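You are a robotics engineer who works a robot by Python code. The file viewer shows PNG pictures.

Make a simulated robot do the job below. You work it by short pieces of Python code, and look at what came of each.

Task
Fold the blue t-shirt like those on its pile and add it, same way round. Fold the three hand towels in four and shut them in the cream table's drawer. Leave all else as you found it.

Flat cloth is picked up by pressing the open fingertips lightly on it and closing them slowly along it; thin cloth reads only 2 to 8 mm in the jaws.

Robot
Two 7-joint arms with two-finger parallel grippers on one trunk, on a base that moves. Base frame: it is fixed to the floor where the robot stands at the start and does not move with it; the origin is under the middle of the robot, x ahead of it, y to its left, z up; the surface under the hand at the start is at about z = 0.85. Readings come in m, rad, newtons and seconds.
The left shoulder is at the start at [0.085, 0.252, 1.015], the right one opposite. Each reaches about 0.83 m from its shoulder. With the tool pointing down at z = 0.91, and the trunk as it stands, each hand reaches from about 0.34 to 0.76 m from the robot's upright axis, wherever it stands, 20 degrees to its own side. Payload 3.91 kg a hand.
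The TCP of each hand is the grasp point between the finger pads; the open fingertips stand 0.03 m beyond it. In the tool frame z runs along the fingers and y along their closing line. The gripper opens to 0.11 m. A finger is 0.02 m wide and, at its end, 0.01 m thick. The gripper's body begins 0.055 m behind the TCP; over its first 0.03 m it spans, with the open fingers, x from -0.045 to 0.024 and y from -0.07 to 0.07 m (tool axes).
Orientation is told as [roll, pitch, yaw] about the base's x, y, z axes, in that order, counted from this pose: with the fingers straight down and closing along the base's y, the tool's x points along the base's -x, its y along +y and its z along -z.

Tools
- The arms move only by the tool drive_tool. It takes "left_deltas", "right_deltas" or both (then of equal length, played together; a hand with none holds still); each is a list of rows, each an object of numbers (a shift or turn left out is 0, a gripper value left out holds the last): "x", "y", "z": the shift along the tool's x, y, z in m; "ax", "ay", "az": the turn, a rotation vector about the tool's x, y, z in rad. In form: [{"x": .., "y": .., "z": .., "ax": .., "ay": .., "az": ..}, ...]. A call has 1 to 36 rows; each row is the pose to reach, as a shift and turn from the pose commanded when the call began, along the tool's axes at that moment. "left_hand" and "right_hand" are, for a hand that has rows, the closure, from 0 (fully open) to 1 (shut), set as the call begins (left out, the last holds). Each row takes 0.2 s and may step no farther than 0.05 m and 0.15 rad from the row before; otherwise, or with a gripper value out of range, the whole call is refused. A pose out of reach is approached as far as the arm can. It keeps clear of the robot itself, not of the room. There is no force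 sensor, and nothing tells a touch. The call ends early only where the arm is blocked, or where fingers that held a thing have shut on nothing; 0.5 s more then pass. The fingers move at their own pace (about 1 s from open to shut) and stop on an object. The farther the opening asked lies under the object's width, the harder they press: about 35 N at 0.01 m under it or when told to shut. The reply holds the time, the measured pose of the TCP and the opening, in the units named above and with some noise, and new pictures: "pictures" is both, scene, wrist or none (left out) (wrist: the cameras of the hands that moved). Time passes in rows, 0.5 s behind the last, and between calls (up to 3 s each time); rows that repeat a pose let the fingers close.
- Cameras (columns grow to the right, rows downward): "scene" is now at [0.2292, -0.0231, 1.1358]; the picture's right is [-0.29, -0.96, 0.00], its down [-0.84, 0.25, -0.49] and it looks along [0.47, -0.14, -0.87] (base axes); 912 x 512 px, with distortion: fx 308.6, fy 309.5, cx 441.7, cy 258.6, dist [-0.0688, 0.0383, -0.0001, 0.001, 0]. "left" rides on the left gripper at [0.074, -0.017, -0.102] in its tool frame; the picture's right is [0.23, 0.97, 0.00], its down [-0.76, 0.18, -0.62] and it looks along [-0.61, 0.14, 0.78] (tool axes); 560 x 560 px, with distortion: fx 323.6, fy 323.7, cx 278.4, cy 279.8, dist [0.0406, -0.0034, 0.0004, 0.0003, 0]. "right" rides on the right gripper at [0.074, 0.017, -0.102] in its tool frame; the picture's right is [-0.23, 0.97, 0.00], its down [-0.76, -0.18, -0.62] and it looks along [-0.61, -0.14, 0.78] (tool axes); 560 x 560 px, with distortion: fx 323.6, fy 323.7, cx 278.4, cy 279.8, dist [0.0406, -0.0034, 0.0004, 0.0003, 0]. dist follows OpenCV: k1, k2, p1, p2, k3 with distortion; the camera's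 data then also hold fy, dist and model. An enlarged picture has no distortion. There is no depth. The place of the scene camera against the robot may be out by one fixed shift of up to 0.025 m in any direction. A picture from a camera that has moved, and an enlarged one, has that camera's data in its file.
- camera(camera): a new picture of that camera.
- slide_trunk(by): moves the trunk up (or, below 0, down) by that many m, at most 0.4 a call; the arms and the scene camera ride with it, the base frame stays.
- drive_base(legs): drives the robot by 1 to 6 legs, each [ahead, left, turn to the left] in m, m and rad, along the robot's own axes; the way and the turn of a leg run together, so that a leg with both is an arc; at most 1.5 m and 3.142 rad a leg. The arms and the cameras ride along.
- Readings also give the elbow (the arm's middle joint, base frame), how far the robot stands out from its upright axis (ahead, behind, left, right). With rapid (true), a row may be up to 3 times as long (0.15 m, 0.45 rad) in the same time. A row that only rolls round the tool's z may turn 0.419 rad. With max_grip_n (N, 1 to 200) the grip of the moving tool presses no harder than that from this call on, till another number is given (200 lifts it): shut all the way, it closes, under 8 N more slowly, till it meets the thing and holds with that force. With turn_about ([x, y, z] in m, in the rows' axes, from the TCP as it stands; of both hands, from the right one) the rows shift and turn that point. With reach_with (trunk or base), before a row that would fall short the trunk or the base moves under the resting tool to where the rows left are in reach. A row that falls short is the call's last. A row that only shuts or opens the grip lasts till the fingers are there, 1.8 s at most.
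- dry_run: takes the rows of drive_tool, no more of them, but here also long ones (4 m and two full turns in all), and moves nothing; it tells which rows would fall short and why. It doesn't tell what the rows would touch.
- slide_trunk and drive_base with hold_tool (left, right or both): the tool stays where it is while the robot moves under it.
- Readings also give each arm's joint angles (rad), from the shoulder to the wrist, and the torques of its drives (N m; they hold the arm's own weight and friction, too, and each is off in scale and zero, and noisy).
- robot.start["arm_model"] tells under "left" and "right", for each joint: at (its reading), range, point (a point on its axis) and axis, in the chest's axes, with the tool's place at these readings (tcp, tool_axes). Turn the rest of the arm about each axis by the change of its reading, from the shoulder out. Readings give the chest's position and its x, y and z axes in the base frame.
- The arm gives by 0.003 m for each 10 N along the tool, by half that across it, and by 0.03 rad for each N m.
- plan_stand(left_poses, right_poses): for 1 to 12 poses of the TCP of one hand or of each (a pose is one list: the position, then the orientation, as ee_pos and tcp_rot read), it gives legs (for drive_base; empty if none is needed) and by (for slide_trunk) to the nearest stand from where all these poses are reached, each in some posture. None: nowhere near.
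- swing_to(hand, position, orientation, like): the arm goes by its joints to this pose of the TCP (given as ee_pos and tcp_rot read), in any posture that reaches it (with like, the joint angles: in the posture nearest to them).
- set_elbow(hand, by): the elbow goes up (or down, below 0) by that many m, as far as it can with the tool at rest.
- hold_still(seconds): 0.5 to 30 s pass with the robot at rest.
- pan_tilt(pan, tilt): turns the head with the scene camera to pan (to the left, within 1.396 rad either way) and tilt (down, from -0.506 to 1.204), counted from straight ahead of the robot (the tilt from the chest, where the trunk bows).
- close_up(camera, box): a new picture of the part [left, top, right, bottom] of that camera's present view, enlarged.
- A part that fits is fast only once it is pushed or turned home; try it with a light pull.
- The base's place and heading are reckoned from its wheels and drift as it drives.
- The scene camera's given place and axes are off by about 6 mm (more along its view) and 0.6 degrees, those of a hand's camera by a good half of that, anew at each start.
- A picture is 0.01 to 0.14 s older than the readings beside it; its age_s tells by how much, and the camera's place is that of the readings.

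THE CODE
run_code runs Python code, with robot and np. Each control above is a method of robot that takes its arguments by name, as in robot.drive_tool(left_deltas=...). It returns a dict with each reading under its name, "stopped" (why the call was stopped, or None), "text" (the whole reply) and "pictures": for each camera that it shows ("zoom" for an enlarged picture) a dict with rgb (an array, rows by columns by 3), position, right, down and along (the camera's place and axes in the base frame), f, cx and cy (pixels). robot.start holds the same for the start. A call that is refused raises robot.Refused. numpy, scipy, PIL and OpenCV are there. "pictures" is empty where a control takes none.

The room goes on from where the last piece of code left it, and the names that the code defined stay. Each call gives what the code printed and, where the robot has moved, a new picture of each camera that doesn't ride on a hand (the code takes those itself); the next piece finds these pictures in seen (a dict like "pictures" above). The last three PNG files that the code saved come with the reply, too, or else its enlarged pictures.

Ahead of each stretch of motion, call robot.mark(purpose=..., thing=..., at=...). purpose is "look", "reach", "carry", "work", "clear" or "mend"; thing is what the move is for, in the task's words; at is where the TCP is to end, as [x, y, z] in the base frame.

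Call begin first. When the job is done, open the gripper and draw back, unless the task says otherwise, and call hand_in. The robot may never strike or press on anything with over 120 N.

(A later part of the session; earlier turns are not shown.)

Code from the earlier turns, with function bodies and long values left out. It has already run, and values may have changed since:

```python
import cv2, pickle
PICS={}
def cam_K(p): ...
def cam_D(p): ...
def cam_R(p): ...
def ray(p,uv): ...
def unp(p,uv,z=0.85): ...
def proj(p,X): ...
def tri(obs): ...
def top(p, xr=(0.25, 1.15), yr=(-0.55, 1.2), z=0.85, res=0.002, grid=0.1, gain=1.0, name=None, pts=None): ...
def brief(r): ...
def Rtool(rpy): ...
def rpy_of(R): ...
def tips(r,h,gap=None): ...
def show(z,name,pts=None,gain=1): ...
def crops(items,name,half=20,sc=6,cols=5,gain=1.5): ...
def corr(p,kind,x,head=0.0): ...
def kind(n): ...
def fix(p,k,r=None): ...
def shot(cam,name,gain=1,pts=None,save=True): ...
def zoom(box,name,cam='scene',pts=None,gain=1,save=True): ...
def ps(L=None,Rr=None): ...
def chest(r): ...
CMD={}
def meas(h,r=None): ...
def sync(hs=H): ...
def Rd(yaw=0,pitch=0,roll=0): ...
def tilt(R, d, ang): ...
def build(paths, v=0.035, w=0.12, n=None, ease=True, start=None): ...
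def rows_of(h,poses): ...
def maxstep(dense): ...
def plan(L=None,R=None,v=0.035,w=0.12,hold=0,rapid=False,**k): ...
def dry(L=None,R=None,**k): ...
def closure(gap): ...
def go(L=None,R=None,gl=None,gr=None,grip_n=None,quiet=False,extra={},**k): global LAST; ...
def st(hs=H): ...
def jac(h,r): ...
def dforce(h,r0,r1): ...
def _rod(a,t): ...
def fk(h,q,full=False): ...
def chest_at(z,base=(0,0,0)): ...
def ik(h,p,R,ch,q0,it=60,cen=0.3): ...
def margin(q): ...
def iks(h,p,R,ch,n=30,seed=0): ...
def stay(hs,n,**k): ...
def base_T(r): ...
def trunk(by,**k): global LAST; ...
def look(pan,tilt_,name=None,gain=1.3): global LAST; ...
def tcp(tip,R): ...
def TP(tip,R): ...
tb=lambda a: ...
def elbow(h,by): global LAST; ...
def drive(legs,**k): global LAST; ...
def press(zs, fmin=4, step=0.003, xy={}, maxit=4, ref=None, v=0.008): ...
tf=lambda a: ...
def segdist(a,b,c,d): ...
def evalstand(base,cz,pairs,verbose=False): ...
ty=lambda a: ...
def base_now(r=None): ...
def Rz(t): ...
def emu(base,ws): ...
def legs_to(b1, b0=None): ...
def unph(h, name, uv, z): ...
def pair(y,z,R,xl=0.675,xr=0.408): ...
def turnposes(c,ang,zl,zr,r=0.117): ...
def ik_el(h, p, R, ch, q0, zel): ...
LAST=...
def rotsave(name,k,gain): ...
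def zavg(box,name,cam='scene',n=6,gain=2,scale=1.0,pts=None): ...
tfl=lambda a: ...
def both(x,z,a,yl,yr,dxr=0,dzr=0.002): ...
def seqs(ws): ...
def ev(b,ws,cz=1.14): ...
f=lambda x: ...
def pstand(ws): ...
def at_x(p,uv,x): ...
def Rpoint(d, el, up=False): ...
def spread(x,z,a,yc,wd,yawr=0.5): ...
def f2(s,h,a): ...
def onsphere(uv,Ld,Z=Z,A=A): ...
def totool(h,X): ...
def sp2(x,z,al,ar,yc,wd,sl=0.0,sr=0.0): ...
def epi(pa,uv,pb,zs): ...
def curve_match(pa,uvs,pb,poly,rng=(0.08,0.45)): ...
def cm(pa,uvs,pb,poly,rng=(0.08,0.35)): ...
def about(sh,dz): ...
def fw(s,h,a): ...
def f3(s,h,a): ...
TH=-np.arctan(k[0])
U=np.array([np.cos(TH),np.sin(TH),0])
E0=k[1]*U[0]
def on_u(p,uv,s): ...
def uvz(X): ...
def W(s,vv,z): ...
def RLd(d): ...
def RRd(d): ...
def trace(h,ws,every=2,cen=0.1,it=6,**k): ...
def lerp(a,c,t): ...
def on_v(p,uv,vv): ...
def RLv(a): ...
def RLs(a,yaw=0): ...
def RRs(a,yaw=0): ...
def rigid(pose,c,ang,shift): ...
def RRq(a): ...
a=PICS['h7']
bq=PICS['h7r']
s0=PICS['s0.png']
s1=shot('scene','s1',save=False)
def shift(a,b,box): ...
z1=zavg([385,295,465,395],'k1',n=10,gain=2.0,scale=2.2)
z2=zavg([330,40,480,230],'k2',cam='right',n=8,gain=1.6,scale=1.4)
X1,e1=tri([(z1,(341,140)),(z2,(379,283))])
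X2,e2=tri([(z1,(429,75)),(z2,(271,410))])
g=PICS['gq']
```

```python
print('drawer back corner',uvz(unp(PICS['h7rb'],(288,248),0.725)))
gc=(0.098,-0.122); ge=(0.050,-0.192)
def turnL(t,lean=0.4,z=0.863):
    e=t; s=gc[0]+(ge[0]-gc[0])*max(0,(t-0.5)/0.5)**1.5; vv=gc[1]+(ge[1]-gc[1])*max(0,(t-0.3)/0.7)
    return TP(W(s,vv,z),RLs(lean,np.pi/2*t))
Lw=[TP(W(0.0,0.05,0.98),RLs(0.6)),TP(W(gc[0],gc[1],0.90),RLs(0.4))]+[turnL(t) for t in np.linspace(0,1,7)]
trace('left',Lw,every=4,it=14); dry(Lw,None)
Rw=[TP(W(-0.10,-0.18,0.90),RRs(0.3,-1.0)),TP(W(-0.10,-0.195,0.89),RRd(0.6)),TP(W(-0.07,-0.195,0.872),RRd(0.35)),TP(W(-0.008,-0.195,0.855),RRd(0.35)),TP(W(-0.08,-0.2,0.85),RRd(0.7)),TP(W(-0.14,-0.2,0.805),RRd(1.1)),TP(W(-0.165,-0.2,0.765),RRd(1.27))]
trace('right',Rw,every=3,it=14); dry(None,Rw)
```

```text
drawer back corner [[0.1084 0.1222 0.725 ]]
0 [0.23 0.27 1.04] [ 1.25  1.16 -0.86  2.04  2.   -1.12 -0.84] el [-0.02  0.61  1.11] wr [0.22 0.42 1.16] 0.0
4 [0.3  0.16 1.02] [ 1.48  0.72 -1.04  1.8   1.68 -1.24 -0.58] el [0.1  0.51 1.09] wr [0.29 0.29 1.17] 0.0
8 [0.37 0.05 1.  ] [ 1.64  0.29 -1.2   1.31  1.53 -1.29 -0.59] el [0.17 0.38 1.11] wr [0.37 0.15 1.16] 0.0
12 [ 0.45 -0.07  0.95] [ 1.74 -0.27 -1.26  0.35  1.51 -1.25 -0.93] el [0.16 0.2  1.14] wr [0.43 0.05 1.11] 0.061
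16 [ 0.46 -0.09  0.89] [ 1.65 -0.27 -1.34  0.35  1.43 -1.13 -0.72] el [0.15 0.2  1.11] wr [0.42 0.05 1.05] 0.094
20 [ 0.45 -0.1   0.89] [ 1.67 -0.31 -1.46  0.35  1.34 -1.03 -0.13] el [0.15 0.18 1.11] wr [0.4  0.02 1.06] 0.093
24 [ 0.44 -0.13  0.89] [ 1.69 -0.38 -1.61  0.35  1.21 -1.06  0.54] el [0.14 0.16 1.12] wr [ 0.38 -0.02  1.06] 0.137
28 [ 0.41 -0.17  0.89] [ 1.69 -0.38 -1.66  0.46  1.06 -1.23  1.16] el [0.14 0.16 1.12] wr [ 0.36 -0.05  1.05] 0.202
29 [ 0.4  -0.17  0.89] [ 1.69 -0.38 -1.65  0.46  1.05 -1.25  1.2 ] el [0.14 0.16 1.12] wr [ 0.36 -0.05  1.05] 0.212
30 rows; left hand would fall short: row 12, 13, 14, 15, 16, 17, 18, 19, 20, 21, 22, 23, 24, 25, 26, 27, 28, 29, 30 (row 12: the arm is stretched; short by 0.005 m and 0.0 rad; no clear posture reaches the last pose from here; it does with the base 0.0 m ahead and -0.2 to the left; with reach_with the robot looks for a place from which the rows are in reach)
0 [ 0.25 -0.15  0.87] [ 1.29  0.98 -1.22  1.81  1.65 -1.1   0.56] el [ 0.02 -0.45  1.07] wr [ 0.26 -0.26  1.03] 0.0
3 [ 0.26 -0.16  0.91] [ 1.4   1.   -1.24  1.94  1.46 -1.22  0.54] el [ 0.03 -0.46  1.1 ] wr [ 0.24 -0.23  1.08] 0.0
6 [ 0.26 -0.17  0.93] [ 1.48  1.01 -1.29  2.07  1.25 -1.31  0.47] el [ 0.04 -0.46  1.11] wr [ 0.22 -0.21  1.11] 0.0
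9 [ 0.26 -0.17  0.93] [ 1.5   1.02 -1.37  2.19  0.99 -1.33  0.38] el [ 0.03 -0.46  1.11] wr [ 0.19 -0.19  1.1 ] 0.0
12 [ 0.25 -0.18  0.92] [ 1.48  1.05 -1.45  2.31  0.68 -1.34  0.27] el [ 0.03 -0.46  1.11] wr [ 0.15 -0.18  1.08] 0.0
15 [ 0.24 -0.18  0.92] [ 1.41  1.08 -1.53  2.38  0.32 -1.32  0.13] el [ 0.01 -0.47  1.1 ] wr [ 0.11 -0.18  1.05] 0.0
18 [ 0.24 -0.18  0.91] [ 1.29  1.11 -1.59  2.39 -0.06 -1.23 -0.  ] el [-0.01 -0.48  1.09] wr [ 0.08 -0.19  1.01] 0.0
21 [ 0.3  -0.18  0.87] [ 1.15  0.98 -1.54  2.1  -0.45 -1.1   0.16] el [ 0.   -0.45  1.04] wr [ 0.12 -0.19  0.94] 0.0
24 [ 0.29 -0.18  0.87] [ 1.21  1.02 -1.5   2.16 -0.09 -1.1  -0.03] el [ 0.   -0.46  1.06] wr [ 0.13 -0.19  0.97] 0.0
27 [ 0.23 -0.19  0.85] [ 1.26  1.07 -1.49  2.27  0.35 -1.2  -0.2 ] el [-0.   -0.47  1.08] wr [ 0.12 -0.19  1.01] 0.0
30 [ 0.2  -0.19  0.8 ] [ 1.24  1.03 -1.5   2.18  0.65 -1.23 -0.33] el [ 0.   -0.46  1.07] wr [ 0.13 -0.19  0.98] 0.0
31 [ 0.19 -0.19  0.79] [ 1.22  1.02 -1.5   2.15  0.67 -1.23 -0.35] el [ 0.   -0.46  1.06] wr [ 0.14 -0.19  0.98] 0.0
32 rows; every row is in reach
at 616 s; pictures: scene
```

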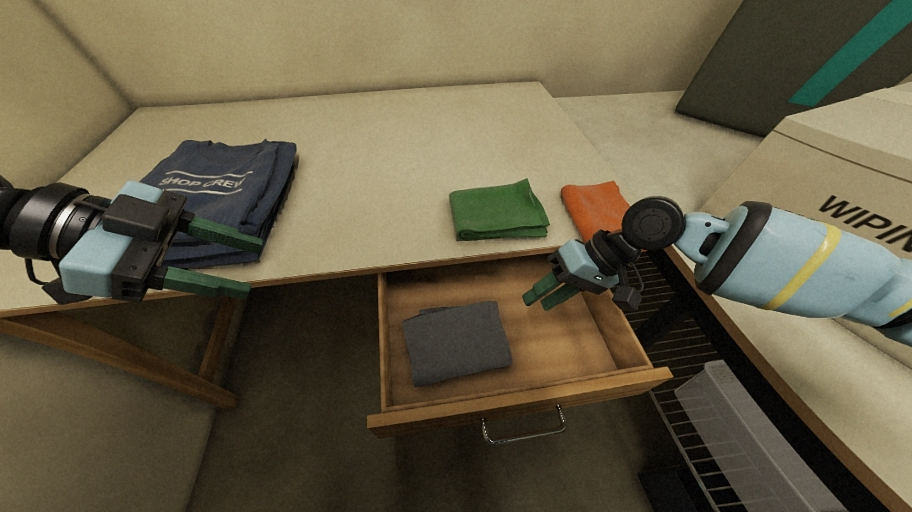

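```python
p=shot('scene','s2',save=False)
for uv,zz in [((697,213),0.82),((800,279),0.82),((911,350),0.82),((776,131),1.043),((911,168),1.043),((790,117),1.043),((664,235),0.82),((760,352),0.82),((790,392),0.82)]: print(uv,unp(p,uv,zz).round(3))
def turnR(t,c0,c1,lean0=0.3,lean1=0.0,z=0.868):
    s=c0[0]+(c1[0]-c0[0])*max(0,(t-0.5)/0.5)**1.5; vv=c0[1]+(c1[1]-c0[1])*max(0,(t-0.3)/0.7)
    return TP(W(s,vv,z),Rz(np.pi/2*t)@tilt(Rd(TH),U,lean0+(lean1-lean0)*t))
for l0,l1 in [(0.4,0.4),(0.2,0.0)]:
    Rw=[TP(W(-0.06,-0.14,0.91),RRq(0.3)),TP(W(gc[0]-0.02,gc[1],0.90),tilt(Rd(TH),U,l0))]+[turnR(t,gc,ge,l0,l1) for t in np.linspace(0,1,7)]
    trace('right',Rw,every=4,it=14); dry(None,Rw)
```

```text
(697, 213) [ 0.46  -0.593  0.82 ]
(800, 279) [ 0.263 -0.674  0.82 ]
(911, 350) [ 0.124 -0.706  0.82 ]
(776, 131) [ 0.425 -0.55   1.043]
(911, 168) [ 0.302 -0.618  1.043]
(790, 117) [ 0.465 -0.606  1.043]
(664, 235) [ 0.399 -0.474  0.82 ]
(760, 352) [ 0.131 -0.488  0.82 ]
(790, 392) [ 0.07  -0.484  0.82 ]
0 [ 0.26 -0.15  0.88] [ 1.33  0.96 -1.22  1.81  1.65 -1.14  0.63] el [ 0.03 -0.45  1.08] wr [ 0.27 -0.25  1.04] 0.0
4 [ 0.35 -0.12  0.94] [ 1.62  0.69 -1.34  1.65  1.34 -1.38  0.87] el [ 0.11 -0.38  1.11] wr [ 0.32 -0.15  1.12] 0.0
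8 [ 0.45 -0.1   0.9 ] [ 1.63  0.47 -1.44  1.31  1.03 -1.21  0.81] el [ 0.15 -0.31  1.1 ] wr [ 0.37 -0.1   1.07] 0.0
12 [ 0.45 -0.11  0.9 ] [ 1.61  0.52 -1.4   1.27  1.23 -1.11  0.19] el [ 0.14 -0.33  1.1 ] wr [ 0.39 -0.15  1.07] 0.0
16 [ 0.45 -0.14  0.9 ] [ 1.59  0.55 -1.32  1.13  1.48 -1.16 -0.53] el [ 0.14 -0.34  1.1 ] wr [ 0.41 -0.2   1.07] 0.0
20 [ 0.42 -0.17  0.9 ] [ 1.58  0.58 -1.27  1.05  1.63 -1.33 -1.13] el [ 0.13 -0.35  1.1 ] wr [ 0.42 -0.25  1.07] 0.0
22 [ 0.42 -0.18  0.9 ] [ 1.57  0.59 -1.26  1.04  1.65 -1.38 -1.26] el [ 0.13 -0.35  1.1 ] wr [ 0.42 -0.26  1.07] 0.0
23 rows; every row is in reach
0 [ 0.26 -0.15  0.88] [ 1.33  0.96 -1.22  1.81  1.65 -1.14  0.63] el [ 0.03 -0.45  1.08] wr [ 0.27 -0.25  1.04] 0.0
4 [ 0.35 -0.12  0.94] [ 1.64  0.65 -1.34  1.56  1.4  -1.43  0.83] el [ 0.12 -0.37  1.12] wr [ 0.34 -0.15  1.12] 0.0
8 [ 0.45 -0.1   0.9 ] [ 1.68  0.35 -1.45  1.05  1.24 -1.33  0.6 ] el [ 0.16 -0.28  1.12] wr [ 0.42 -0.1   1.08] 0.0
12 [ 0.46 -0.1   0.9 ] [ 1.69  0.32 -1.43  0.94  1.35 -1.36  0.03] el [ 0.17 -0.27  1.12] wr [ 0.43 -0.12  1.09] 0.0
16 [ 0.45 -0.13  0.9 ] [ 1.7   0.34 -1.43  0.87  1.4  -1.42 -0.52] el [ 0.17 -0.27  1.12] wr [ 0.45 -0.14  1.09] 0.0
20 [ 0.42 -0.16  0.9 ] [ 1.7   0.46 -1.47  1.05  1.41 -1.46 -0.92] el [ 0.15 -0.31  1.12] wr [ 0.42 -0.17  1.09] 0.0
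22 [ 0.41 -0.17  0.9 ] [ 1.71  0.5  -1.49  1.12  1.4  -1.47 -1.  ] el [ 0.15 -0.32  1.12] wr [ 0.41 -0.17  1.09] 0.0
23 rows; every row is in reach
at 616 s; pictures: scene
```

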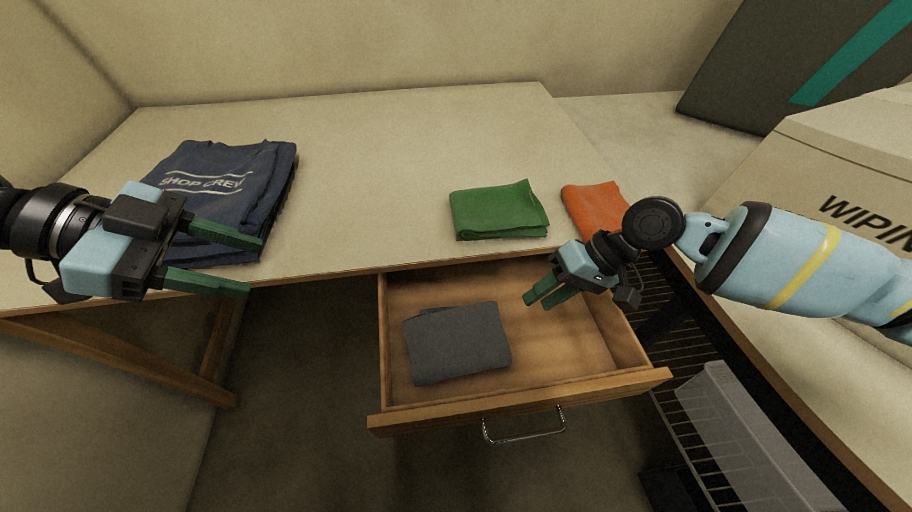

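```python
Rp=tilt(Rd(TH),U,0.2)
tgt=TP(W(gc[0],gc[1],0.872),Rp)
robot.mark(purpose='reach',thing='green hand towel',at=tgt[0].tolist())
r=go(R=[TP(W(-0.06,-0.14,0.905),RRq(0.3)),TP(W(gc[0]-0.015,gc[1],0.91),Rp),TP(W(gc[0],gc[1],0.882),Rp)],gr=0.10,v=0.035)
r0=LAST
print(press({'right':TP(W(gc[0],gc[1],0.867),Rp)[0][2]},fmin=4,step=0.002,maxit=4))
zavg([420,150,620,270],'m1',n=3,gain=1.3)
shot('right','m1r',gain=1.2)
```

```text
right [ 0.4494 -0.0967  0.912 ] err mm [-3.4  0.9  0.6] rot err [-0.     0.008  0.005] gap 0.0998 q [ 1.7   0.37 -1.41  1.11  1.22 -1.38  0.68] elbow [ 0.16 -0.28  1.12]
t 618.3 base [-0.196, 0.0602, -0.0] chest [-0.1676, 0.063, 1.1961]
{'right': ([1.8, 0.8, -0.4], 0.8978, np.float64(0.8964))}
{'right': ([0.4, 0.2, 2.8], 0.8963, np.float64(0.8944))}
{'right': ([1.4, 0.5, 2.9], 0.8952, np.float64(0.8924))}
{'right': ([3.2, 0.6, 5.2], 0.894, np.float64(0.8904))}
True
at 620 s; pictures: scene, m1.png, m1r.png
```

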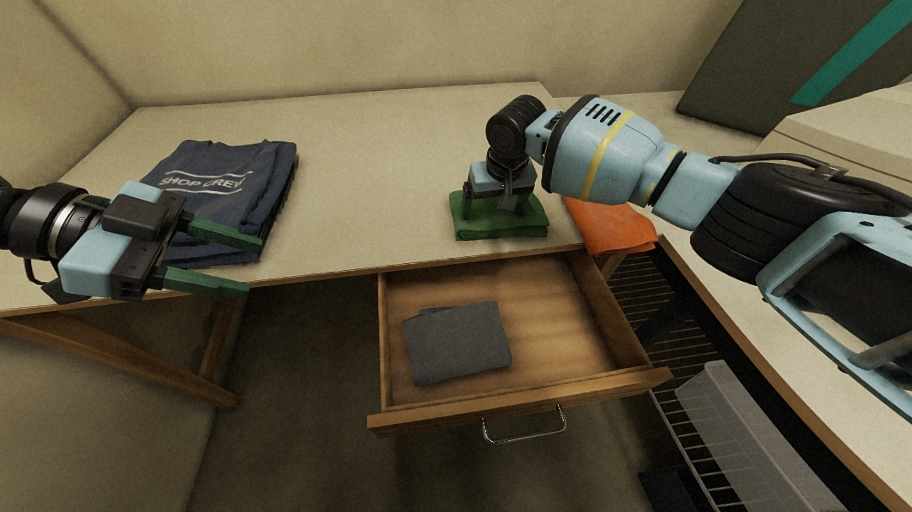

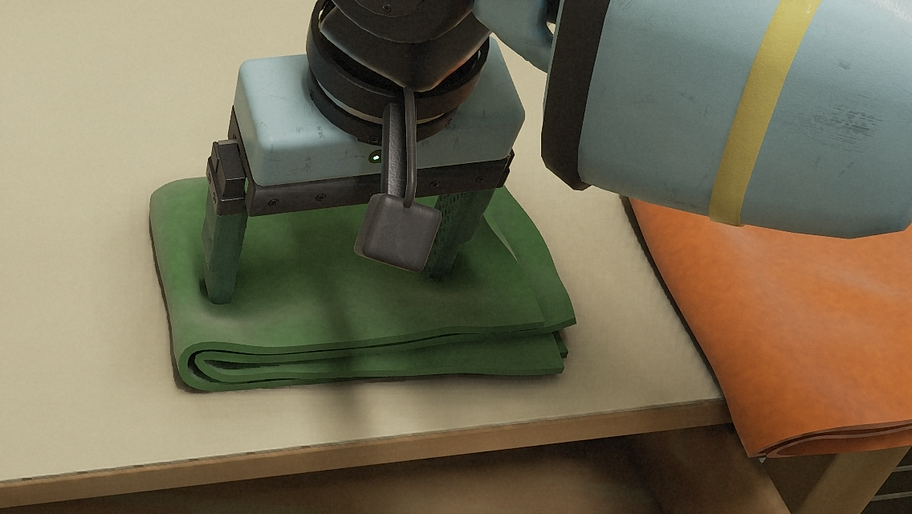

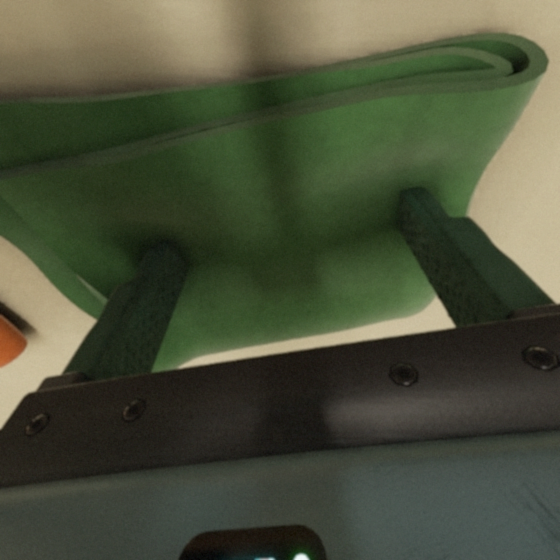

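```python
zt=(CMD['right'][0]+0.03*CMD['right'][1][:,2])[2]; print(zt)
Rw=[turnR(t,gc,ge,0.2,0.2,zt) for t in np.linspace(0,1,7)[1:]]
robot.mark(purpose='carry',thing='green hand towel',at=Rw[-1][0].tolist())
r=go(R=Rw,v=0.02,w=0.11)
zavg([440,150,660,290],'m2',n=3,gain=1.3)
shot('right','m2r',gain=1.2)
```

```text
0.861
right [ 0.4119 -0.1747  0.8943] err mm [-3.   1.   3.9] rot err [0.002 0.002 0.   ] gap 0.0998 q [ 1.64  0.57 -1.37  1.12  1.52 -1.41 -1.11] elbow [ 0.14 -0.34  1.11]
t 624.1 base [-0.196, 0.0602, -0.0] chest [-0.1679, 0.0633, 1.1962]
at 624 s; pictures: scene, m2.png, m2r.png
```

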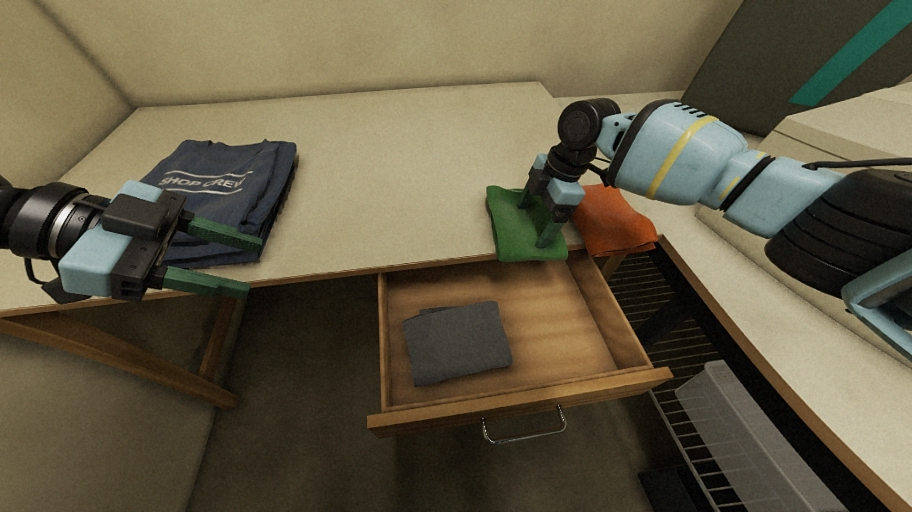

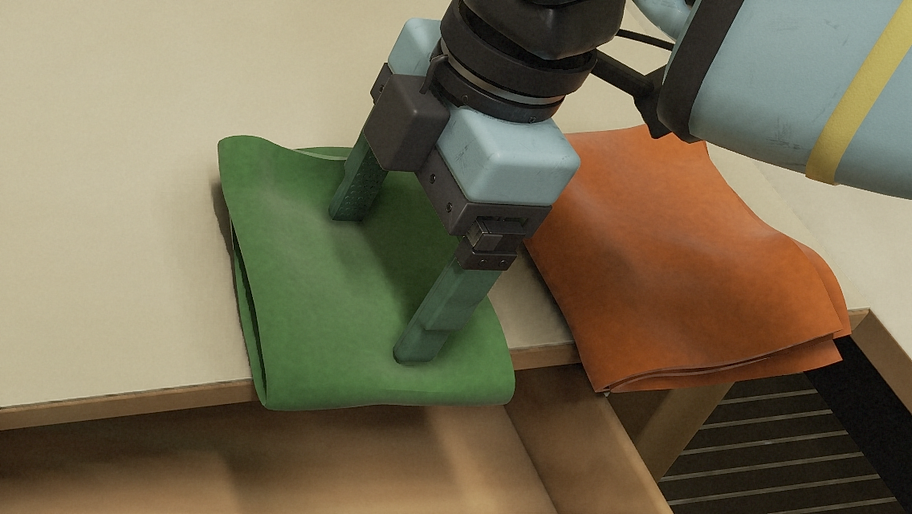

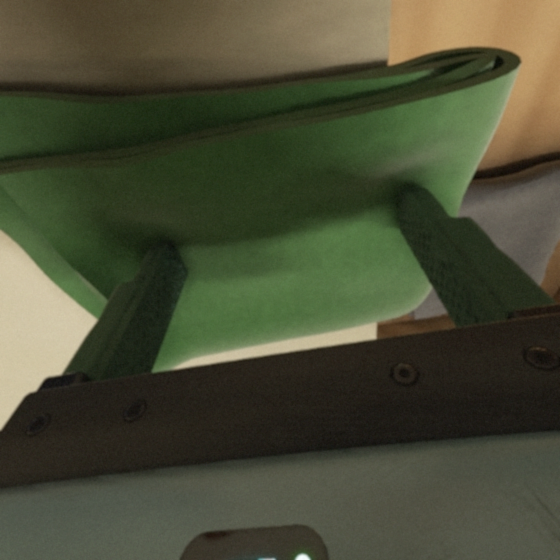

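```python
a=PICS['m2']
for uv,zz in [((268,408),0.85),((513,400),0.85),((222,140),0.88),((100,399),0.849),((545,347),0.849)]: print(uv,uvz(unp(a,uv,zz)))
print(tri([(a,(511,392)),(PICS['m2r'],(519,62))])[0].round(4),uvz(tri([(a,(511,392)),(PICS['m2r'],(519,62))])[0]))
Rw=[TP(W(0.04,-0.192,0.90),RRs(0.15)),TP(W(-0.04,-0.19,0.925),RRd(1.1)),TP(W(-0.095,-0.188,0.893),RRd(0.5)),TP(W(-0.075,-0.188,0.875),RRd(0.35))]
trace('right',Rw,every=3,it=14); d_=dry(None,Rw)
if 'every row' in d_['text']:
    robot.mark(purpose='reach',thing='green hand towel',at=TP(W(-0.008,-0.188,0.855),RRd(0.35))[0].tolist())
    r=go(R=Rw,gr=0.09,v=0.035)
    zavg([440,150,660,290],'m3',n=3,gain=1.3)
    shot('right','m3r',gain=1.2)
```

```text
(268, 408) [[-0.0218 -0.1017  0.85  ]]
(513, 400) [[-0.0355 -0.2321  0.85  ]]
(222, 140) [[ 0.1613 -0.1178  0.88  ]]
(100, 399) [[-0.0022 -0.0151  0.849 ]]
(545, 347) [[-0.0018 -0.2652  0.849 ]]
[ 0.3307 -0.2144  0.8558] [[-0.0362 -0.2321  0.8558]]
0 [ 0.41 -0.18  0.91] [ 1.67  0.57 -1.38  1.14  1.51 -1.43 -1.09] el [ 0.14 -0.35  1.12] wr [ 0.41 -0.21  1.09] 0.0
3 [ 0.36 -0.17  0.95] [ 1.7   0.79 -1.43  1.66  1.3  -1.36 -0.75] el [ 0.1  -0.41  1.14] wr [ 0.32 -0.19  1.13] 0.0
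6 [ 0.3  -0.17  0.95] [ 1.64  0.97 -1.49  2.14  0.85 -1.31 -0.38] el [ 0.05 -0.45  1.13] wr [ 0.2  -0.18  1.11] 0.0
9 [ 0.25 -0.17  0.93] [ 1.41  1.08 -1.55  2.39  0.19 -1.27 -0.09] el [ 0.01 -0.47  1.1 ] wr [ 0.11 -0.18  1.05] 0.0
12 [ 0.26 -0.17  0.89] [ 1.15  1.04 -1.57  2.28 -0.42 -1.21  0.12] el [-0.01 -0.46  1.05] wr [ 0.08 -0.18  0.96] 0.0
13 [ 0.26 -0.17  0.89] [ 1.12  1.03 -1.55  2.24 -0.48 -1.2   0.14] el [-0.01 -0.46  1.05] wr [ 0.08 -0.18  0.95] 0.0
14 rows; every row is in reach
right [ 0.257  -0.1735  0.8869] err mm [-4.4  0.6  1.6] rot err [-0.002  0.006  0.002] gap 0.0899 q [ 1.22  1.04 -1.66  2.26 -0.48 -1.23  0.18] elbow [-0.   -0.46  1.06]
t 627.3 base [-0.196, 0.0602, -0.0] chest [-0.1673, 0.0627, 1.1954]
at 627 s; pictures: scene, m3.png, m3r.png
```

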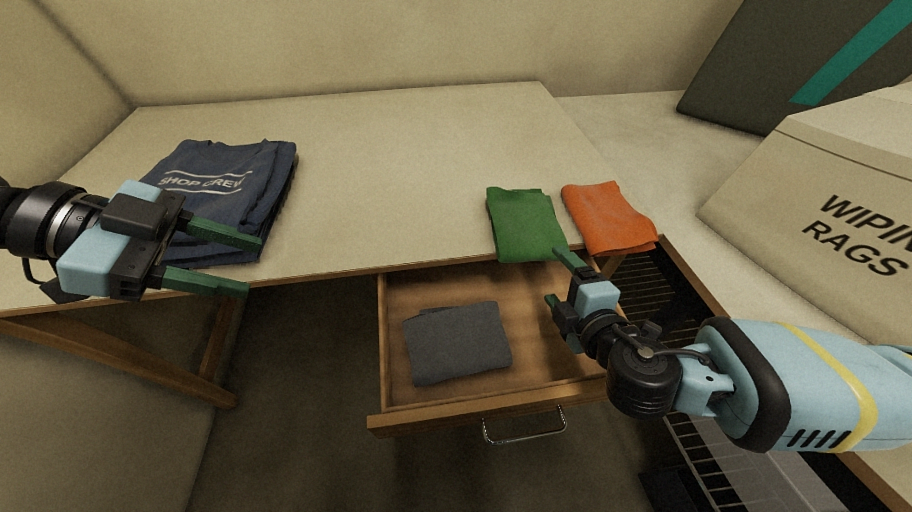

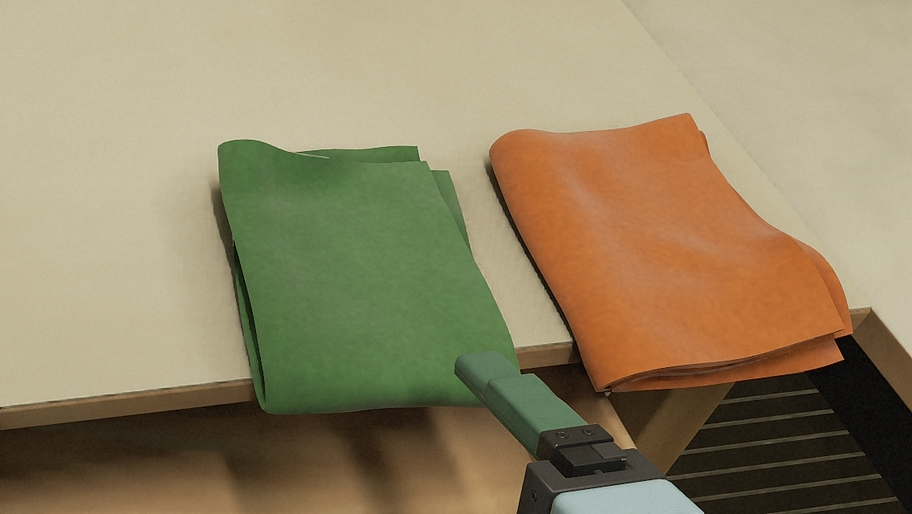

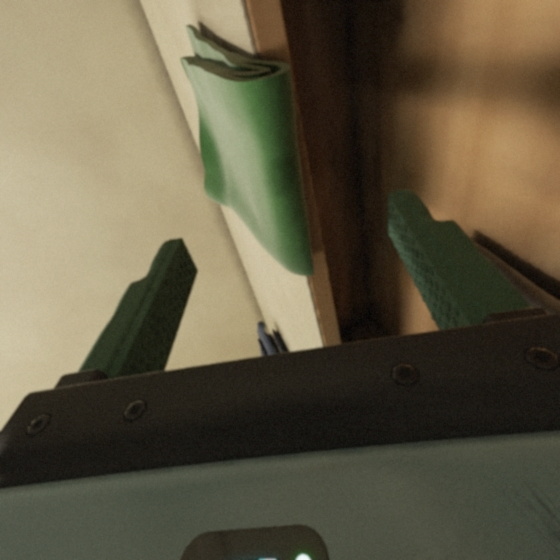

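```python
p=PICS['m3r']
for uv in [(245,10),(252,50),(310,280),(322,340)]: print(uv,uvz(unp(p,uv,0.849)))
print('fold right end',uvz(on_v(p,(288,66),-0.232)),'left end',uvz(on_v(p,(308,272),-0.102)))
Rg=Rz(-0.08)@RRd(0.27)
Rw=[TP(W(-0.04,-0.168,0.866),Rg),TP(W(0.001,-0.171,0.861),Rg)]
d_=dry(None,Rw)
r=go(R=Rw,v=0.02)
print(uvz(tips(LAST,'right')))
zavg([150,120,450,420],'m4r',cam='right',n=3,gain=1.3)
```

```text
(245, 10) [[-0.009  -0.2663  0.849 ]]
(252, 50) [[-0.0055 -0.2511  0.849 ]]
(310, 280) [[-0.0208 -0.1085  0.849 ]]
(322, 340) [[-0.0178 -0.0374  0.849 ]]
fold right end [[ 0.0775 -0.232   0.8009]] left end [[-0.0026 -0.102   0.8437]]
5 rows; every row is in reach
right [ 0.3314 -0.1502  0.8707] err mm [-4.3  0.5  1.7] rot err [-0.002  0.008 -0.002] gap 0.0899 q [ 1.24  0.83 -1.61  1.98 -0.48 -1.24  0.22] elbow [ 0.04 -0.41  1.03]
t 629.1 base [-0.196, 0.0602, -0.0] chest [-0.1674, 0.0627, 1.1955]
[[-0.0164 -0.1794  0.8193]
 [-0.0148 -0.1594  0.8192]
 [-0.0191 -0.1792  0.8096]
 [-0.0175 -0.1592  0.8096]
 [ 0.0082 -0.1812  0.9057]
 [ 0.0098 -0.1613  0.9057]
 [ 0.0109 -0.1814  0.9153]
 [ 0.0126 -0.1615  0.9153]]
at 629 s; pictures: scene, m4r.png
```

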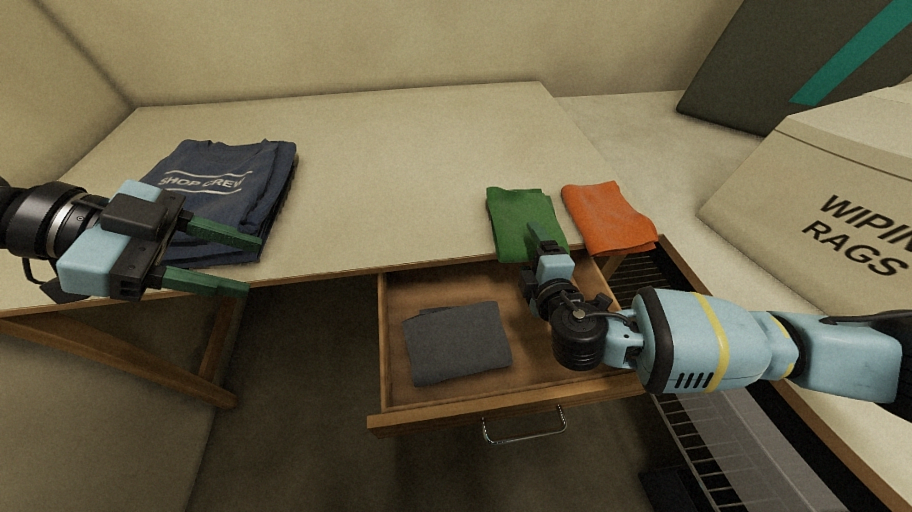

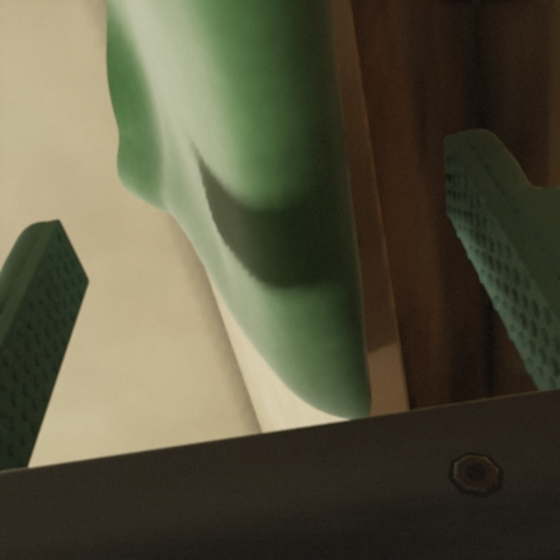

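```python
def edge_sz(obs):
    A=[];bb=[]
    for p,uvs in obs:
        o=np.array(p['position']); 
        for uv in uvs:
            d=ray(p,uv)[0]; d2=np.array([d@U,d[2]]); n=np.array([-d2[1],d2[0]]); n/=np.linalg.norm(n)
            A.append(n); bb.append(n@np.array([o@U-E0,o[2]]))
    return np.linalg.lstsq(np.array(A),np.array(bb),rcond=None)[0]
print('lower edge',edge_sz([(PICS['m3r'],[(300,130),(338,335)]),(PICS['m4r'],[(378,200),(408,400)])]))
print('upper edge',edge_sz([(PICS['m3r'],[(310,282),(322,340)]),(PICS['m2'],[(100,399),(545,347)])]))
for uv in [(352,20),(378,200),(408,400)]: print(uvz(unp(PICS['m4r'],uv,0.824)))
```

```text
lower edge [-0.0543  0.8483]
upper edge [0.003  0.8425]
[[ 0.0087 -0.2022  0.824 ]]
[[ 0.0082 -0.156   0.824 ]]
[[ 0.0064 -0.0826  0.824 ]]
at 629 s; pictures: none, as the robot has not moved
```

```python
robot.mark(purpose='reach',thing='green hand towel',at=CMD['right'][0].tolist())
r=stay(['right'],4,gr=0.0,grip_n=25)
def clear_front(ws,h='right',half=0.016,**k):
    d=plan(**{('L' if h=='left' else 'R'):ws},**k)[h]; out=[]
    for p,Rm in d:
        tip=p+0.03*Rm[:,2]+[-0.004,0,0]; t=np.array([tip@U-E0,tip[2]]); n=-np.array([Rm[:,2]@U,Rm[2,2]]); n/=np.linalg.norm(n); m=np.array([-n[1],n[0]])
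        best=9
        for P in [(-0.238,0.814),(-0.25,0.814),(-0.262,0.814),(-0.238,0.79),(-0.238,0.76),(0,0.849),(0,0.824)]:
            q=np.array(P)-t; al,la=q@n,abs(q@m)
            for a0,a1,w_ in [(0.0,0.085,half+0.005),(0.085,0.155,0.07),(0.155,0.28,0.055)]:
                if P[0]==0 and a0==0: continue
                best=min(best,np.hypot(max(a0-al,al-a1,0),max(la-w_,0)))
        out.append((round(t[0],3),round(t[1],3),round(best,3)))
    return out
pull=[TP(W(-0.05,-0.178,0.868),Rz(-0.05)@RRd(0.42)),TP(W(-0.108,-0.186,0.845),RRd(0.78)),TP(W(-0.148,-0.19,0.808),RRd(1.1)),TP(W(-0.168,-0.19,0.768),RRd(1.29))]
print(np.array(clear_front(pull,v=0.02,w=0.1)).tolist()); dry(None,pull,v=0.02,w=0.1)
zavg([150,120,450,420],'m5r',cam='right',n=3,gain=1.3)
zavg([440,150,660,290],'m5',n=3,gain=1.3)
```

```text
right [ 0.3317 -0.1502  0.8703] err mm [-4.   0.5  1.3] rot err [-0.003  0.008 -0.002] gap 0.0099 q [ 1.24  0.83 -1.61  1.98 -0.48 -1.24  0.22] elbow [ 0.04 -0.41  1.03]
t 632.8 base [-0.196, 0.0602, -0.0] chest [-0.1673, 0.0628, 1.1955]
[[-0.012, 0.863, 0.058], [-0.028, 0.867, 0.056], [-0.046, 0.868, 0.054], [-0.063, 0.866, 0.056], [-0.078, 0.861, 0.055], [-0.093, 0.855, 0.05], [-0.107, 0.848, 0.045], [-0.12, 0.84, 0.043], [-0.132, 0.83, 0.043], [-0.143, 0.819, 0.041], [-0.154, 0.805, 0.037], [-0.163, 0.788, 0.029], [-0.169, 0.774, 0.02], [-0.172, 0.768, 0.016]]
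14 rows; every row is in reach
at 633 s; pictures: scene, m5r.png, m5.png
```

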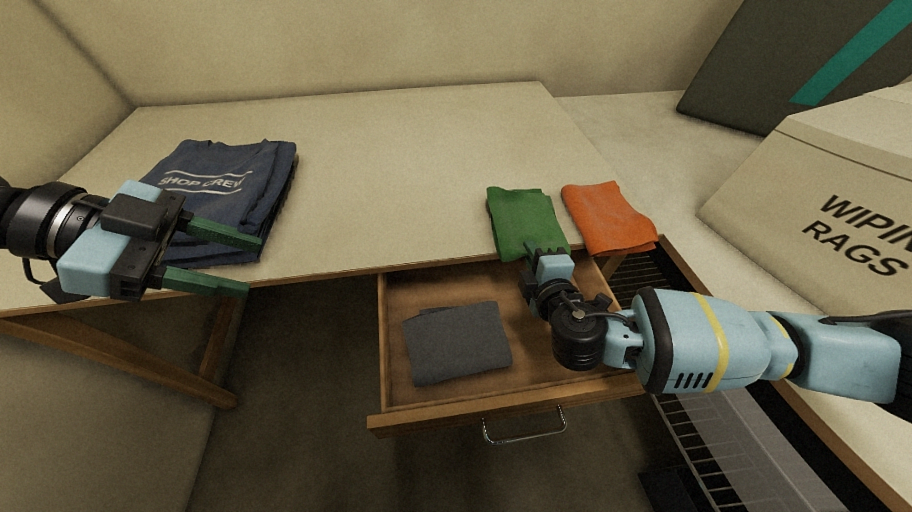

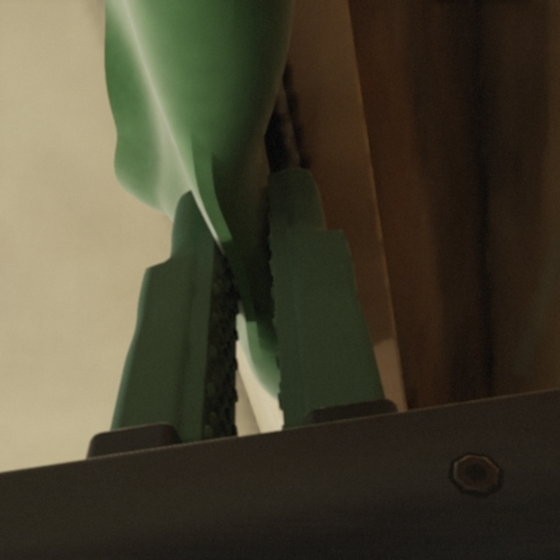

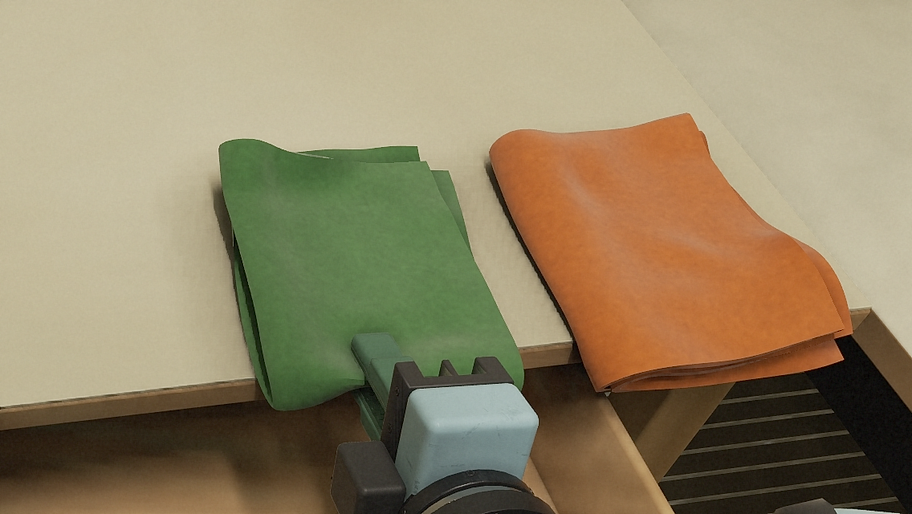

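```python
robot.mark(purpose='carry',thing='green hand towel',at=pull[-1][0].tolist())
r=go(R=pull,v=0.02,w=0.1)
zavg([440,230,680,410],'m6',n=4,gain=1.7,scale=1.3)
shot('right','m6r',gain=1.5); zavg([130,0,430,260],'m6l',cam='left',n=4,gain=1.7,scale=1.3)
```

```text
right [ 0.1839 -0.1788  0.7991] err mm [-4.6  1.2  2.3] rot err [-0.004  0.005 -0.004] gap 0.0099 q [ 1.38  1.   -1.67  2.18  0.71 -1.22 -0.26] elbow [ 0.02 -0.45  1.08]
t 636.1 base [-0.196, 0.0602, -0.0] chest [-0.168, 0.063, 1.1969]
at 636 s; pictures: scene, m6.png, m6r.png, m6l.png
```

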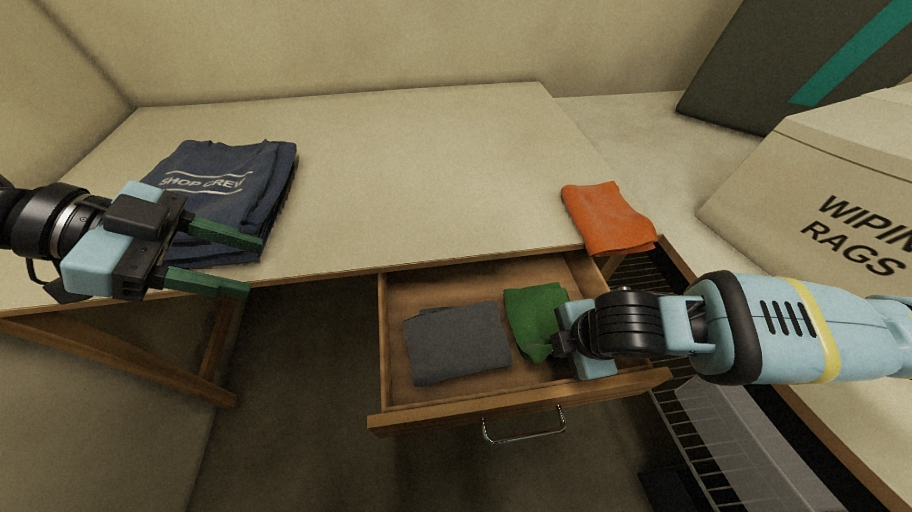

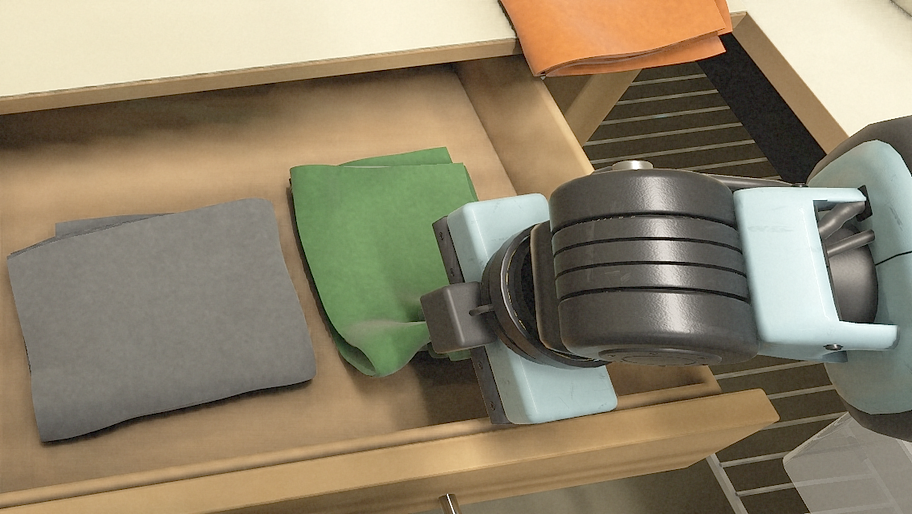

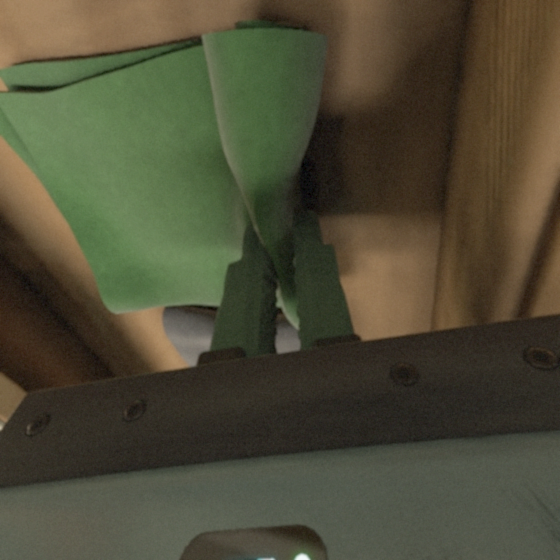

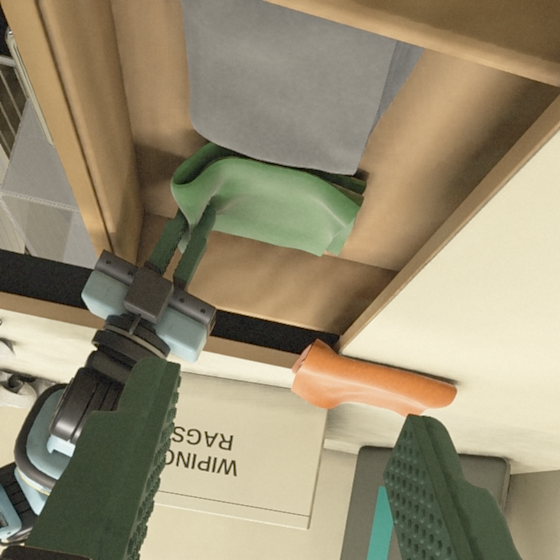

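```python
rel=[TP(W(-0.178,-0.19,0.772),RRd(1.30)),TP(W(-0.188,-0.19,0.80),RRd(1.33)),TP(W(-0.17,-0.195,0.85),RRd(1.33)),TP(W(-0.12,-0.22,0.90),Rz(-0.3)@RRd(1.33))]
print(np.array(clear_front(rel,half=0.028,v=0.02,w=0.1)).tolist())
robot.mark(purpose='clear',thing='green hand towel',at=rel[-1][0].tolist())
r=go(R=rel,gr=0.036,v=0.02,w=0.1)
zavg([440,230,680,410],'m7',n=4,gain=1.7,scale=1.3)
shot('right','m7r',gain=1.5); zavg([130,0,430,260],'m7l',cam='left',n=4,gain=1.7,scale=1.3)
```

```text
[[-0.18, 0.771, 0.011], [-0.188, 0.782, 0.007], [-0.192, 0.801, 0.009], [-0.189, 0.819, 0.016], [-0.181, 0.836, 0.029], [-0.173, 0.852, 0.044], [-0.164, 0.866, 0.061], [-0.152, 0.878, 0.078], [-0.139, 0.89, 0.096], [-0.129, 0.897, 0.108], [-0.124, 0.9, 0.113]]
right [ 0.2361 -0.2041  0.9317] err mm [-3.4  1.1  2.6] rot err [-0.     0.012 -0.002] gap 0.0357 q [ 1.65  1.04 -1.48  2.18  1.14 -1.49 -0.17] elbow [ 0.04 -0.46  1.14]
t 638.6 base [-0.196, 0.0602, -0.0] chest [-0.1676, 0.0628, 1.1963]
at 639 s; pictures: scene, m7.png, m7r.png, m7l.png
```

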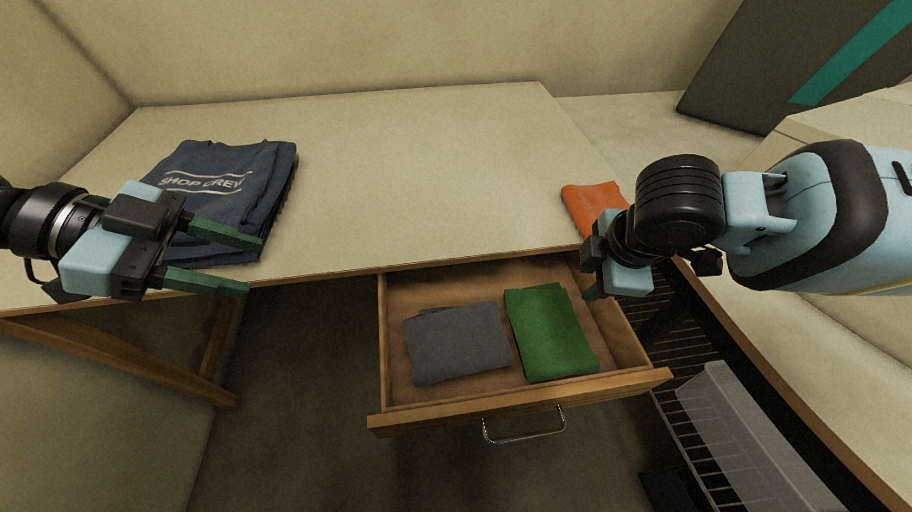

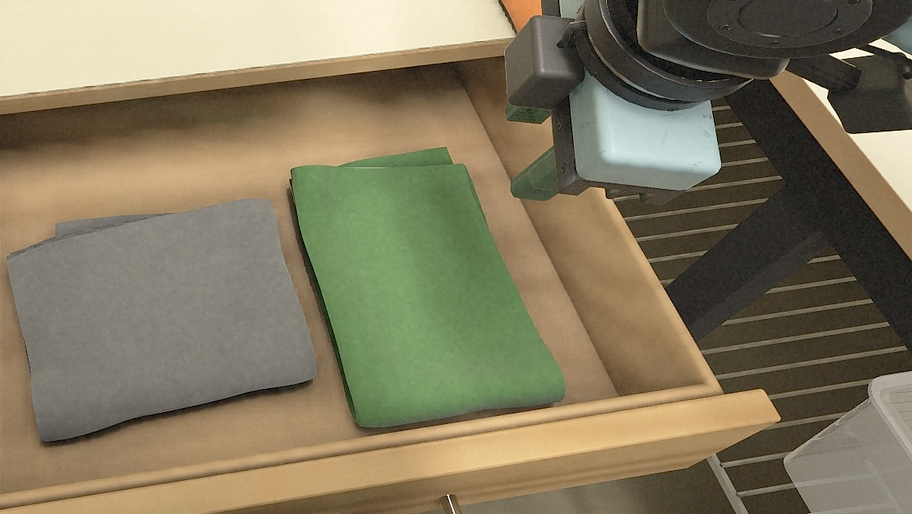

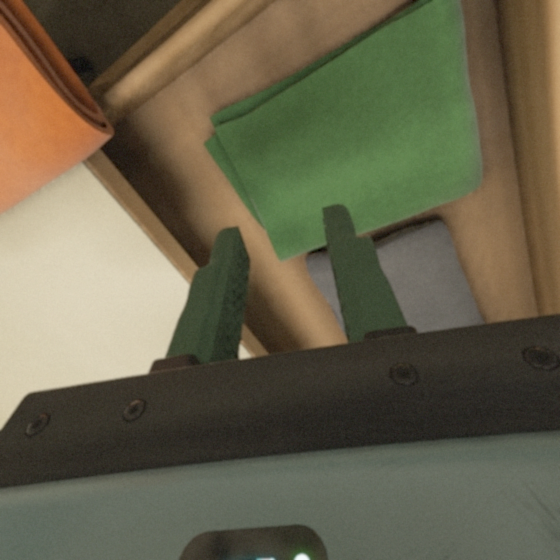

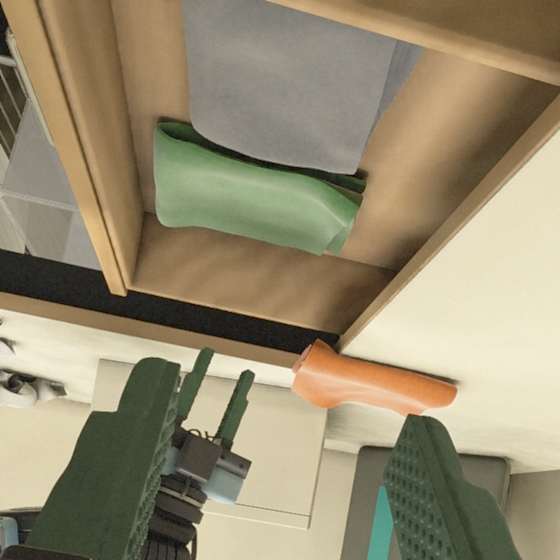

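```python
a=PICS['m3']
for uv,zz in [((490,160),0.862),((690,114),0.875),((707,140),0.86),((545,280),0.86),((597,388),0.84),((843,330),0.85),((842,360),0.83),((838,280),0.852),((765,228),0.868)]: print(uv,uvz(unp(a,uv,zz)))
oc=(0.064,-0.358)
Rp=tilt(Rd(TH),U,0.2)
app=[TP(W(-0.03,-0.31,0.925),Rz(0.55)@Rp),TP(W(oc[0]-0.008,oc[1],0.905),Rp),TP(W(oc[0],oc[1],0.882),Rp)]
def opath(z):
    P=[(0.105,-0.345,0.0),(0.13,-0.29,0.25),(0.135,-0.22,0.7),(0.13,-0.15,1.15),(0.118,-0.08,1.52),(0.08,-0.015,1.70),(0.028,0.004,1.70)]
    return [TP(W(s,vv,z),Rz(y)@Rp) for s,vv,y in P]
trace('right',app+opath(0.862),every=3,it=14); dry(None,app+opath(0.862))
```

```text
(490, 160) [[ 0.1392 -0.2859  0.862 ]]
(690, 114) [[ 0.149 -0.418  0.875]]
(707, 140) [[ 0.1401 -0.4321  0.86  ]]
(545, 280) [[ 0.0372 -0.278   0.86  ]]
(597, 388) [[-0.0273 -0.2869  0.84  ]]
(843, 330) [[-0.0151 -0.4343  0.85  ]]
(842, 360) [[-0.0213 -0.4419  0.83  ]]
(838, 280) [[ 0.0197 -0.4518  0.852 ]]
(765, 228) [[ 0.0515 -0.4162  0.868 ]]
0 [ 0.25 -0.21  0.93] [ 1.65  1.04 -1.47  2.14  1.15 -1.47 -0.16] el [ 0.04 -0.46  1.14] wr [ 0.2  -0.2   1.12] 0.0
3 [ 0.29 -0.26  0.95] [ 1.66  1.09 -1.41  1.95  1.31 -1.41 -0.09] el [ 0.03 -0.47  1.15] wr [ 0.25 -0.26  1.14] 0.0
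6 [ 0.33 -0.29  0.95] [ 1.66  1.06 -1.36  1.69  1.43 -1.37 -0.01] el [ 0.03 -0.47  1.15] wr [ 0.3  -0.31  1.14] 0.0
9 [ 0.39 -0.33  0.95] [ 1.68  0.94 -1.36  1.41  1.39 -1.36  0.17] el [ 0.06 -0.44  1.14] wr [ 0.35 -0.34  1.13] 0.0
12 [ 0.44 -0.33  0.91] [ 1.65  0.77 -1.37  1.1   1.34 -1.29  0.27] el [ 0.1  -0.4   1.12] wr [ 0.4  -0.34  1.09] 0.0
15 [ 0.49 -0.27  0.89] [ 1.68  0.46 -1.35  0.68  1.36 -1.26 -0.08] el [ 0.15 -0.31  1.12] wr [ 0.46 -0.28  1.08] 0.0
18 [ 0.5  -0.22  0.89] [ 1.68  0.37 -1.32  0.63  1.39 -1.28 -0.4 ] el [ 0.16 -0.28  1.12] wr [ 0.47 -0.24  1.08] 0.0
21 [ 0.49 -0.16  0.89] [ 1.68  0.26 -1.3   0.53  1.41 -1.32 -0.73] el [ 0.17 -0.25  1.12] wr [ 0.47 -0.2   1.08] 0.0
24 [ 0.49 -0.11  0.89] [ 1.7   0.11 -1.29  0.4   1.42 -1.36 -1.08] el [ 0.18 -0.2   1.12] wr [ 0.48 -0.15  1.08] 0.0
27 [ 0.47 -0.03  0.89] [ 1.7  -0.01 -1.28  0.39  1.41 -1.4  -1.29] el [ 0.18 -0.16  1.12] wr [ 0.47 -0.07  1.08] 0.0
30 [0.39 0.02 0.89] [ 1.62  0.18 -1.34  1.02  1.38 -1.44 -0.96] el [ 0.17 -0.22  1.09] wr [ 0.4  -0.02  1.08] 0.0
31 [0.38 0.02 0.89] [ 1.61  0.21 -1.35  1.09  1.38 -1.44 -0.91] el [ 0.17 -0.23  1.09] wr [ 0.39 -0.02  1.08] 0.0
32 rows; every row is in reach
at 639 s; pictures: scene
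```

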